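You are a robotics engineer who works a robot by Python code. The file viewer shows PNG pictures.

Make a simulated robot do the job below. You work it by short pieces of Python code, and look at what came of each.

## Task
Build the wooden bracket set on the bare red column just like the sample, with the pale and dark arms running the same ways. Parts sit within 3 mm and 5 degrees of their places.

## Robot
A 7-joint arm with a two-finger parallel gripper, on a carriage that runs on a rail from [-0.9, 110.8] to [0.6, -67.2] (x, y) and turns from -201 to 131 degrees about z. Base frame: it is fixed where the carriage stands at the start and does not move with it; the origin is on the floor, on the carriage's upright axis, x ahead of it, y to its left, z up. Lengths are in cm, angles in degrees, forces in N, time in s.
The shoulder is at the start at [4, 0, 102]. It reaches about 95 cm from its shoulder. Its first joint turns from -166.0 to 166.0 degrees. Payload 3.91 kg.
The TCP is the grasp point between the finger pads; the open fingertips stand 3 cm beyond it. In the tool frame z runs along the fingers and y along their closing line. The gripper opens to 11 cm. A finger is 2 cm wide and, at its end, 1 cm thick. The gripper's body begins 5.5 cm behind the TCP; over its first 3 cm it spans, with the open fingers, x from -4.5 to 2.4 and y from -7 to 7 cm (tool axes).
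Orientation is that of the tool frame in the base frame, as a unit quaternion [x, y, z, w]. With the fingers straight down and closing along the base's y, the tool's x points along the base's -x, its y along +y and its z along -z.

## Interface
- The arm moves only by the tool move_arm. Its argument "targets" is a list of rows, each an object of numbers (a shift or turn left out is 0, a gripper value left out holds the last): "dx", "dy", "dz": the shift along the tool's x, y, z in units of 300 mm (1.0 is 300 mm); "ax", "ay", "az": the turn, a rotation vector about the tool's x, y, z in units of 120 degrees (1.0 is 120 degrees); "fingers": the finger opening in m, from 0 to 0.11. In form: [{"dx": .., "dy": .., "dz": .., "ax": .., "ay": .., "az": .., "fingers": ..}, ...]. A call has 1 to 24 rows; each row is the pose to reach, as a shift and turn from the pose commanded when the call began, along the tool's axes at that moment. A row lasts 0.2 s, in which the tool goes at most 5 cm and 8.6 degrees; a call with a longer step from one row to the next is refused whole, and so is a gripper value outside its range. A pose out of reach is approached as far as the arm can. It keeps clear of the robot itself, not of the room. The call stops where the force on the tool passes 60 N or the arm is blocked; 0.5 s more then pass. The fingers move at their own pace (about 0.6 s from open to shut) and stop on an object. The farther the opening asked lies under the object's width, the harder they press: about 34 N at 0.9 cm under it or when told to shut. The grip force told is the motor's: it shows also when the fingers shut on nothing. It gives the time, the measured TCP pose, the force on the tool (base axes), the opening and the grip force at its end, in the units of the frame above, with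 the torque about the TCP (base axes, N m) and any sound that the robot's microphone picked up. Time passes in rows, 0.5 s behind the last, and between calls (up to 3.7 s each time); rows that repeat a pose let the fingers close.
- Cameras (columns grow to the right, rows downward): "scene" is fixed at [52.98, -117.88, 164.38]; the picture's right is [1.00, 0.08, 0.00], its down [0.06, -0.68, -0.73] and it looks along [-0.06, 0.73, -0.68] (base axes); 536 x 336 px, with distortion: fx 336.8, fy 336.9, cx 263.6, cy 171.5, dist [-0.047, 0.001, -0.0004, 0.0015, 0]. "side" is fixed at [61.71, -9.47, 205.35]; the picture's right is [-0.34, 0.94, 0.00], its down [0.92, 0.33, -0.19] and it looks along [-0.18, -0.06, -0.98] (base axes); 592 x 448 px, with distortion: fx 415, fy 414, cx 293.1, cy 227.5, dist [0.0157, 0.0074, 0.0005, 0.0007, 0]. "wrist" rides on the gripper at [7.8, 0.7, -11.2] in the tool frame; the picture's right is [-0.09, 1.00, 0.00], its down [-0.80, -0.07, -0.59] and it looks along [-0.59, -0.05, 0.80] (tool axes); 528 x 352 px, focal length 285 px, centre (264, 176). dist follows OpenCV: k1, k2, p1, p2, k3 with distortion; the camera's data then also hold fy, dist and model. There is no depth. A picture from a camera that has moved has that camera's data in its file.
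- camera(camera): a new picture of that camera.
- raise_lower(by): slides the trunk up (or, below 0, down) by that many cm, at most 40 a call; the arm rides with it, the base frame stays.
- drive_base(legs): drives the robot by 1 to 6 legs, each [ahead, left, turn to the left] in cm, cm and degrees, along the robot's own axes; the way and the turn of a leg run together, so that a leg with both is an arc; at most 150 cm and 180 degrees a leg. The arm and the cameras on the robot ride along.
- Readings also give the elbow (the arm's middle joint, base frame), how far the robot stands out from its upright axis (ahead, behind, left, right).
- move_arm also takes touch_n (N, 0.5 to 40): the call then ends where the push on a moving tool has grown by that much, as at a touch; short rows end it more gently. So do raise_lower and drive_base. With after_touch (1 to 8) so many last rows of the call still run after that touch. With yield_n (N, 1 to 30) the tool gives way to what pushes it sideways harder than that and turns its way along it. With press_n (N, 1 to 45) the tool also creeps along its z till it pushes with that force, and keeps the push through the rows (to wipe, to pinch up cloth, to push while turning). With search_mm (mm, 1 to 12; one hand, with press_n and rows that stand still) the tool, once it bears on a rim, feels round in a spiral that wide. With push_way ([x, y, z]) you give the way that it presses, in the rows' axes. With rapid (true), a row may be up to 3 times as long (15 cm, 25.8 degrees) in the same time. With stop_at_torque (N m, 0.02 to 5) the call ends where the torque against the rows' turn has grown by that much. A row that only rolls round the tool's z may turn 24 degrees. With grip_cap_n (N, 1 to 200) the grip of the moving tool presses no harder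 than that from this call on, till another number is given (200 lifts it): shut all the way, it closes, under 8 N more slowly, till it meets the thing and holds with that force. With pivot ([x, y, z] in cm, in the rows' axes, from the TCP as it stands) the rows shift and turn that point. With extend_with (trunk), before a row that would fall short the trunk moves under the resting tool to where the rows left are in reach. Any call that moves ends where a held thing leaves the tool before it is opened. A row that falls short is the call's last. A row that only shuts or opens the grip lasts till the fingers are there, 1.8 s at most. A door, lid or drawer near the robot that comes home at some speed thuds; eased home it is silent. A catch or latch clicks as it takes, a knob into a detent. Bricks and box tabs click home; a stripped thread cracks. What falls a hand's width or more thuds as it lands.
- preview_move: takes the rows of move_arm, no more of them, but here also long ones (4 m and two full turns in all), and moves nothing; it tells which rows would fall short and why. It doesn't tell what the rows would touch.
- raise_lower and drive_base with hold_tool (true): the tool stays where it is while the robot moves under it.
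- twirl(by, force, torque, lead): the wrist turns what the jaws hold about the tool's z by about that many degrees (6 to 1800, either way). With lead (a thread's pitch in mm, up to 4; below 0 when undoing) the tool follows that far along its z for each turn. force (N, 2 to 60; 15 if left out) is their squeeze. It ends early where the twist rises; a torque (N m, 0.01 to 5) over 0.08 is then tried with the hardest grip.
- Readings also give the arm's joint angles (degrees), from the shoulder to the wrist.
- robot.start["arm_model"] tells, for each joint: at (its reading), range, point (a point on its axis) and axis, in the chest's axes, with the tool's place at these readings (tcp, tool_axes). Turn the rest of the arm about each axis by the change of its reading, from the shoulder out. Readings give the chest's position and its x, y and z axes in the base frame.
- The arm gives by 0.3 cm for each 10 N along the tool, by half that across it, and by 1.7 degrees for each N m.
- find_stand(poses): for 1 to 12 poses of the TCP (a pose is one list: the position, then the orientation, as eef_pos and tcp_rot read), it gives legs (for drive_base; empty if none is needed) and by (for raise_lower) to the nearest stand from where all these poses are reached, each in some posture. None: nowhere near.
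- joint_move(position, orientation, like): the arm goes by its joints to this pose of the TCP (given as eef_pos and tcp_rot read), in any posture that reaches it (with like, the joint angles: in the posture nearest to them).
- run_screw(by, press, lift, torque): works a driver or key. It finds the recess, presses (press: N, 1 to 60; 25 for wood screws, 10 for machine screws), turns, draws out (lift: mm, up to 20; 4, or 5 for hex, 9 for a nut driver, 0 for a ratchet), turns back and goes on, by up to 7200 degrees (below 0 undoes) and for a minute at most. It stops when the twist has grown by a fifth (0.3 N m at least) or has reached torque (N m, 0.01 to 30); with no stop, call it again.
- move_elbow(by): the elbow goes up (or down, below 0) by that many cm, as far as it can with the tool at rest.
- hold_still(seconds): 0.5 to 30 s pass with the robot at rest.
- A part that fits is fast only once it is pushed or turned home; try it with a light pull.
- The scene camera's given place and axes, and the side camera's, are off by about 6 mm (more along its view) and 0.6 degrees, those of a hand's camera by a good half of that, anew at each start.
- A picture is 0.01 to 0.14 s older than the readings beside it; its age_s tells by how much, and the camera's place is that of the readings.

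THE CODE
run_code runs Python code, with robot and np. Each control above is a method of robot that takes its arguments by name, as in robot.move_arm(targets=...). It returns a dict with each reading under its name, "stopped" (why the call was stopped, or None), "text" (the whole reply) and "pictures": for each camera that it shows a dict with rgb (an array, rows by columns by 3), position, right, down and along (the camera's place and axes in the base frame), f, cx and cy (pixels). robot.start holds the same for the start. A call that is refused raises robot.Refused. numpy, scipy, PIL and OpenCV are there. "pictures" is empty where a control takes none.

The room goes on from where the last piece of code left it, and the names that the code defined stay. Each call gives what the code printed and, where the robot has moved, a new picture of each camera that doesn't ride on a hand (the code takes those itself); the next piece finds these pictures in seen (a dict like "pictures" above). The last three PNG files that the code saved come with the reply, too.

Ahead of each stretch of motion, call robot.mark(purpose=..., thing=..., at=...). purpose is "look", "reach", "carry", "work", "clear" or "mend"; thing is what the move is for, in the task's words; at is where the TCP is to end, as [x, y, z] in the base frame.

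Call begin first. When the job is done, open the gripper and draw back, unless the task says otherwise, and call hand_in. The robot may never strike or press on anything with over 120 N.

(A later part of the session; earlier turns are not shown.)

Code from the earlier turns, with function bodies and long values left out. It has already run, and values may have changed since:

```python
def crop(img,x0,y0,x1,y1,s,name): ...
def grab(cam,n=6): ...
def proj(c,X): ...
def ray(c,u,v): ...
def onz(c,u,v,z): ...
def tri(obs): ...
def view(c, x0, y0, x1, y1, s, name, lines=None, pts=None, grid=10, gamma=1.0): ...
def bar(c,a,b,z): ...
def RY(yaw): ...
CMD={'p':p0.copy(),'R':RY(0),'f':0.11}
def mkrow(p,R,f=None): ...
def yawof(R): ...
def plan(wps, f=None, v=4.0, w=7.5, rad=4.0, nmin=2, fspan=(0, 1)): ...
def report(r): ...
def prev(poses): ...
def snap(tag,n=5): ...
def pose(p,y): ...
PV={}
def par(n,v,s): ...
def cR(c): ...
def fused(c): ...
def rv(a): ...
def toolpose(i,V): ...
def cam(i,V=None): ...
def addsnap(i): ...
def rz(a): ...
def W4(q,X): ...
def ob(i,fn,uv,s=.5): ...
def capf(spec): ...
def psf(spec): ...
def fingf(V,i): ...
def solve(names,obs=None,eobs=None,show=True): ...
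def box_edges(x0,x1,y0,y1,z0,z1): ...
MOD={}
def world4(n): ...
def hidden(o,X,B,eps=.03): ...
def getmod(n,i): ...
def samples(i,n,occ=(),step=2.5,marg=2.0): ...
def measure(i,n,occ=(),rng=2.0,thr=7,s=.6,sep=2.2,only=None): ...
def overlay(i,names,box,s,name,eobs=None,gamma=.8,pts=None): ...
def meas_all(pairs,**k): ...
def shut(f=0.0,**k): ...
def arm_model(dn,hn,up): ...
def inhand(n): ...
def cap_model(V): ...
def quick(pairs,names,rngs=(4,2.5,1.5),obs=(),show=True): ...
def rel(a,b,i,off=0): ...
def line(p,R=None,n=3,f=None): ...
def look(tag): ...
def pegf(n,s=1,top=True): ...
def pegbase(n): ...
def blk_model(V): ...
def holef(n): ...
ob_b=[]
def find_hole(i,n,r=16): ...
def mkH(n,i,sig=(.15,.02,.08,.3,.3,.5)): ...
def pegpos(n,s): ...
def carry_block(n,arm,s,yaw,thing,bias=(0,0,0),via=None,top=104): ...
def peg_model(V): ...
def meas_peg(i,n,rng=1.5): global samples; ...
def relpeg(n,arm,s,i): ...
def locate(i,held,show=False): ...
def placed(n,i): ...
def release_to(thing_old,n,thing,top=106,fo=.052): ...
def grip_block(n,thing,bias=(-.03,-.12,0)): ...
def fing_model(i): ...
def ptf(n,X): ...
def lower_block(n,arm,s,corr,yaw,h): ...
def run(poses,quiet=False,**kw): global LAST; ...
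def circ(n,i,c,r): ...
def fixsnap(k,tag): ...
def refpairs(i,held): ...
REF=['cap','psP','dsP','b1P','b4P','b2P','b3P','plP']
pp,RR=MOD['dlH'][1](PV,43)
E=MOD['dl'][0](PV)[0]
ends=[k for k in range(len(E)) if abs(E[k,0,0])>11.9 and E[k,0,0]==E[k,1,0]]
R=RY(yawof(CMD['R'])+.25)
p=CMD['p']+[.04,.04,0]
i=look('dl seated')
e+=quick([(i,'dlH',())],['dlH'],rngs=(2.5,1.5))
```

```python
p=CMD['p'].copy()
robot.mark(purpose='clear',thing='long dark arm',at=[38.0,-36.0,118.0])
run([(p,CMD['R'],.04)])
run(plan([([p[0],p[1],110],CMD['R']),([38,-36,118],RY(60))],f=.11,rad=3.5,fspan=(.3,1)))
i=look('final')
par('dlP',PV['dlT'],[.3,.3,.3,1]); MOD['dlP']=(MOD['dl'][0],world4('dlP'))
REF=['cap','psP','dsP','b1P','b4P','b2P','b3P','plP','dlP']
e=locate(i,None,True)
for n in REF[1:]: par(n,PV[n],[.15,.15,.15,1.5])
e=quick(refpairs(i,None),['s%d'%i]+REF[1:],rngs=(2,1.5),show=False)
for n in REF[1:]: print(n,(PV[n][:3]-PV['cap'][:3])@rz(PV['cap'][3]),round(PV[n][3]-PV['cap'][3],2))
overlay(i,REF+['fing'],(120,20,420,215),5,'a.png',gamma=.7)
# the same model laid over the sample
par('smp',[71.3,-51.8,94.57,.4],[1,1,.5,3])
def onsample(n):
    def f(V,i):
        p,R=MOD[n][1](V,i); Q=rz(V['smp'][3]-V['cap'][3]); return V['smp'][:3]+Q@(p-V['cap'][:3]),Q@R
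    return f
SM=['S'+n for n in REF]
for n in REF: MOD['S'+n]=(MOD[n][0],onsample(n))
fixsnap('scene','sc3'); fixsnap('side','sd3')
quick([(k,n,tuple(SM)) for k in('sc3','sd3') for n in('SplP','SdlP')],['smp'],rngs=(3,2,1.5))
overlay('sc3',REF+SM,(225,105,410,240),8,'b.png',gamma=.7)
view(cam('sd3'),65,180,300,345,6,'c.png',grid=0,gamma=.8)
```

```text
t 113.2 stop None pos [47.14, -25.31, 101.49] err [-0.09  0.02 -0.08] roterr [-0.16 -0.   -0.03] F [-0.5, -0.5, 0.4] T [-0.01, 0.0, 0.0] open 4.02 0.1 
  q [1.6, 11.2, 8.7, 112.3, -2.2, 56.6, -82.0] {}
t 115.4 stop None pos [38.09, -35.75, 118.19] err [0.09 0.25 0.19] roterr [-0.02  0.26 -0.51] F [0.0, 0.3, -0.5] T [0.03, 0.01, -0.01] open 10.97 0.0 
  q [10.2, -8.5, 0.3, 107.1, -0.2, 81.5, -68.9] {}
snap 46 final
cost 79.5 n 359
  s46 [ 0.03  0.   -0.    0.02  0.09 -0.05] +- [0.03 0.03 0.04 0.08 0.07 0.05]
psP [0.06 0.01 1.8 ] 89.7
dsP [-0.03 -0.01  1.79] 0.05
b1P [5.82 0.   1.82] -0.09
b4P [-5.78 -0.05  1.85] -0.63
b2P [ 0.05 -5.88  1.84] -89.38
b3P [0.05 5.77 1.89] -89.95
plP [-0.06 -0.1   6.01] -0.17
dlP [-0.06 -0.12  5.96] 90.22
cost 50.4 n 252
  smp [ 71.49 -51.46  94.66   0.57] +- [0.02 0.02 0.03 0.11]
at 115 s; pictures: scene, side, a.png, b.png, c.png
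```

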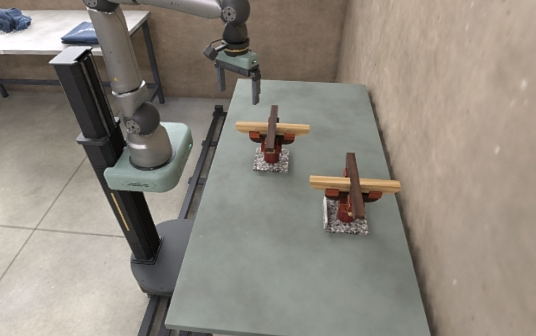

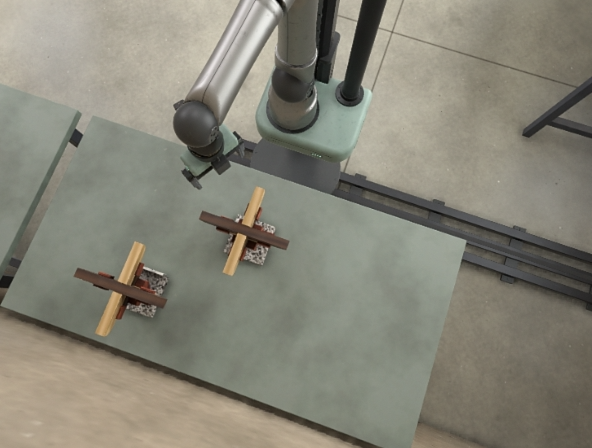

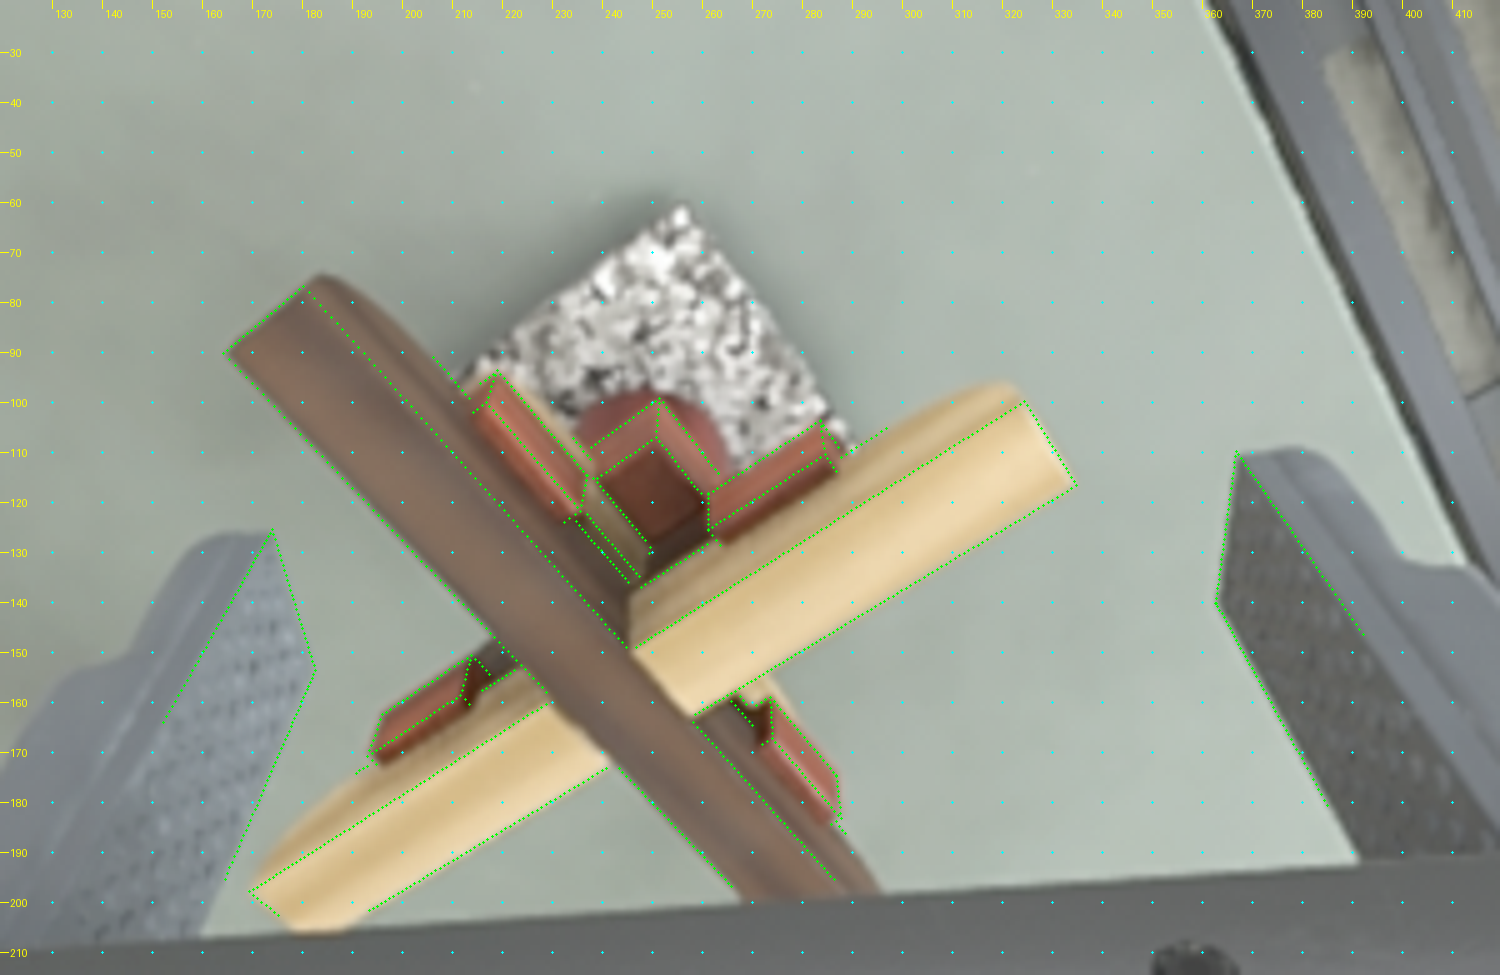

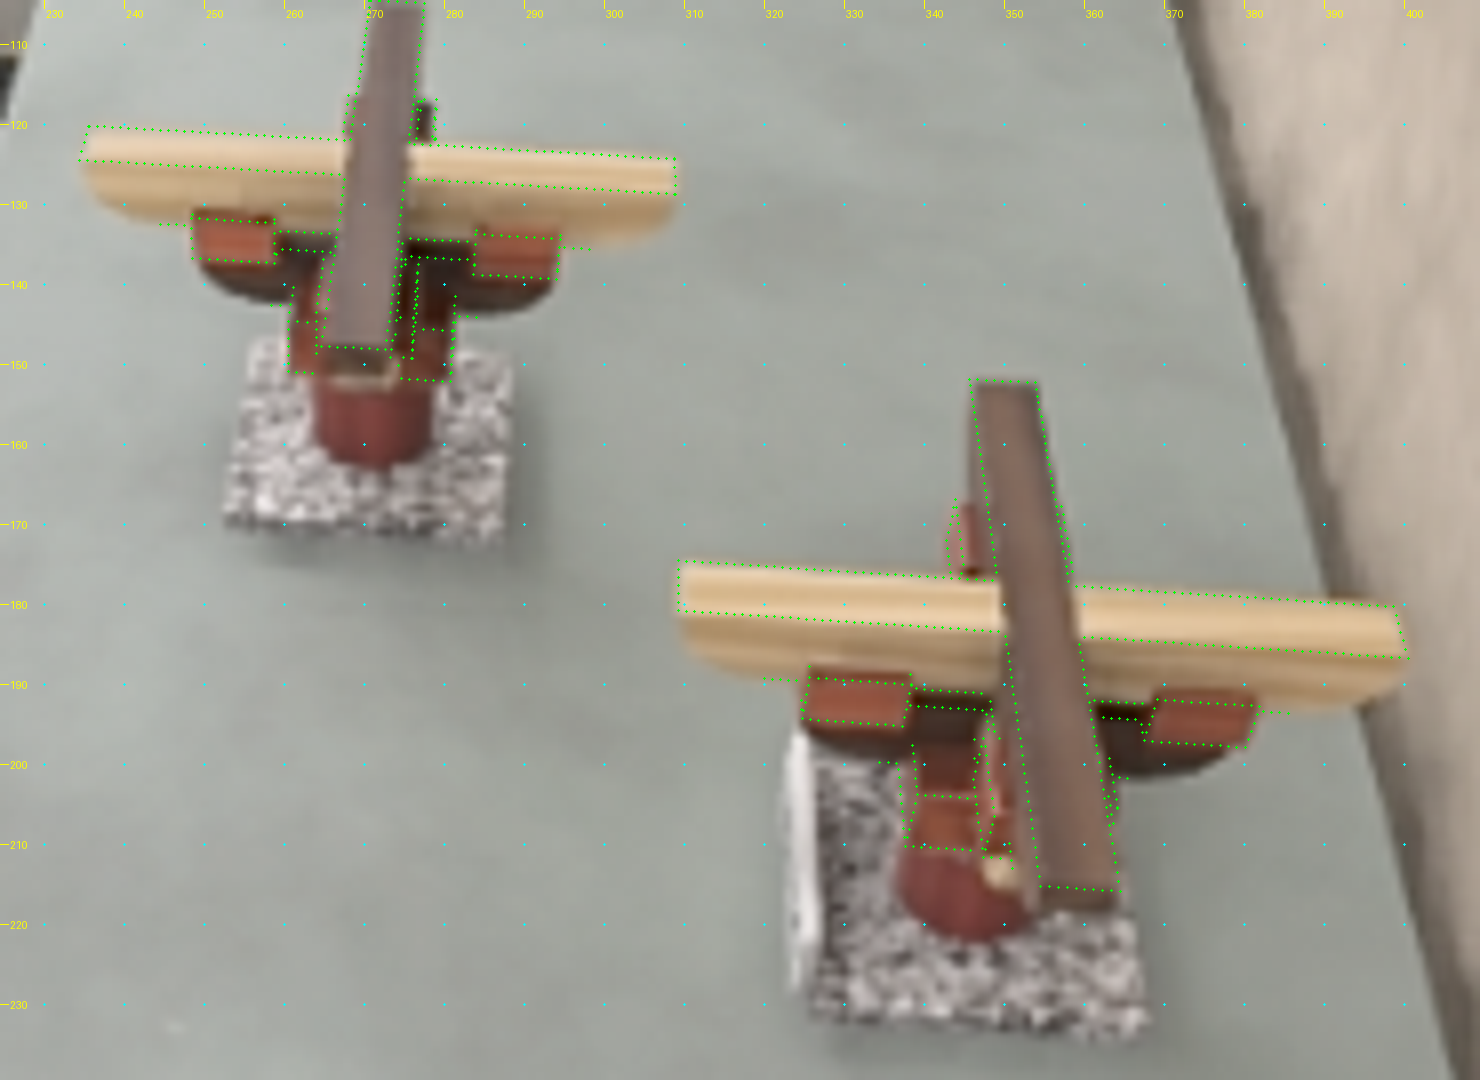

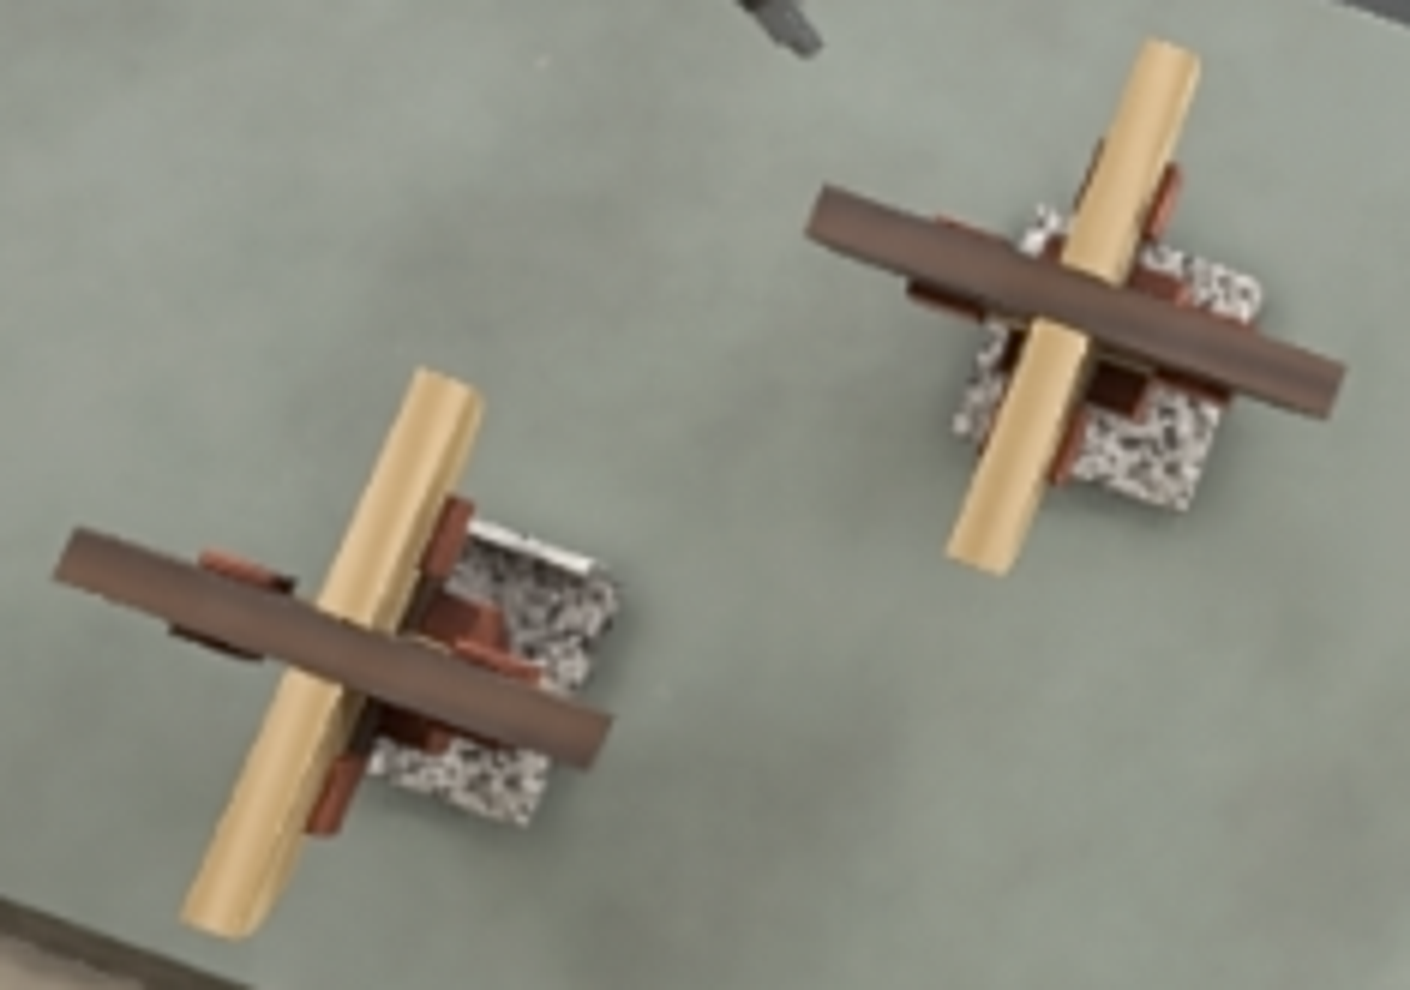

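Request:
hand_in()

```text
Handed in.
```

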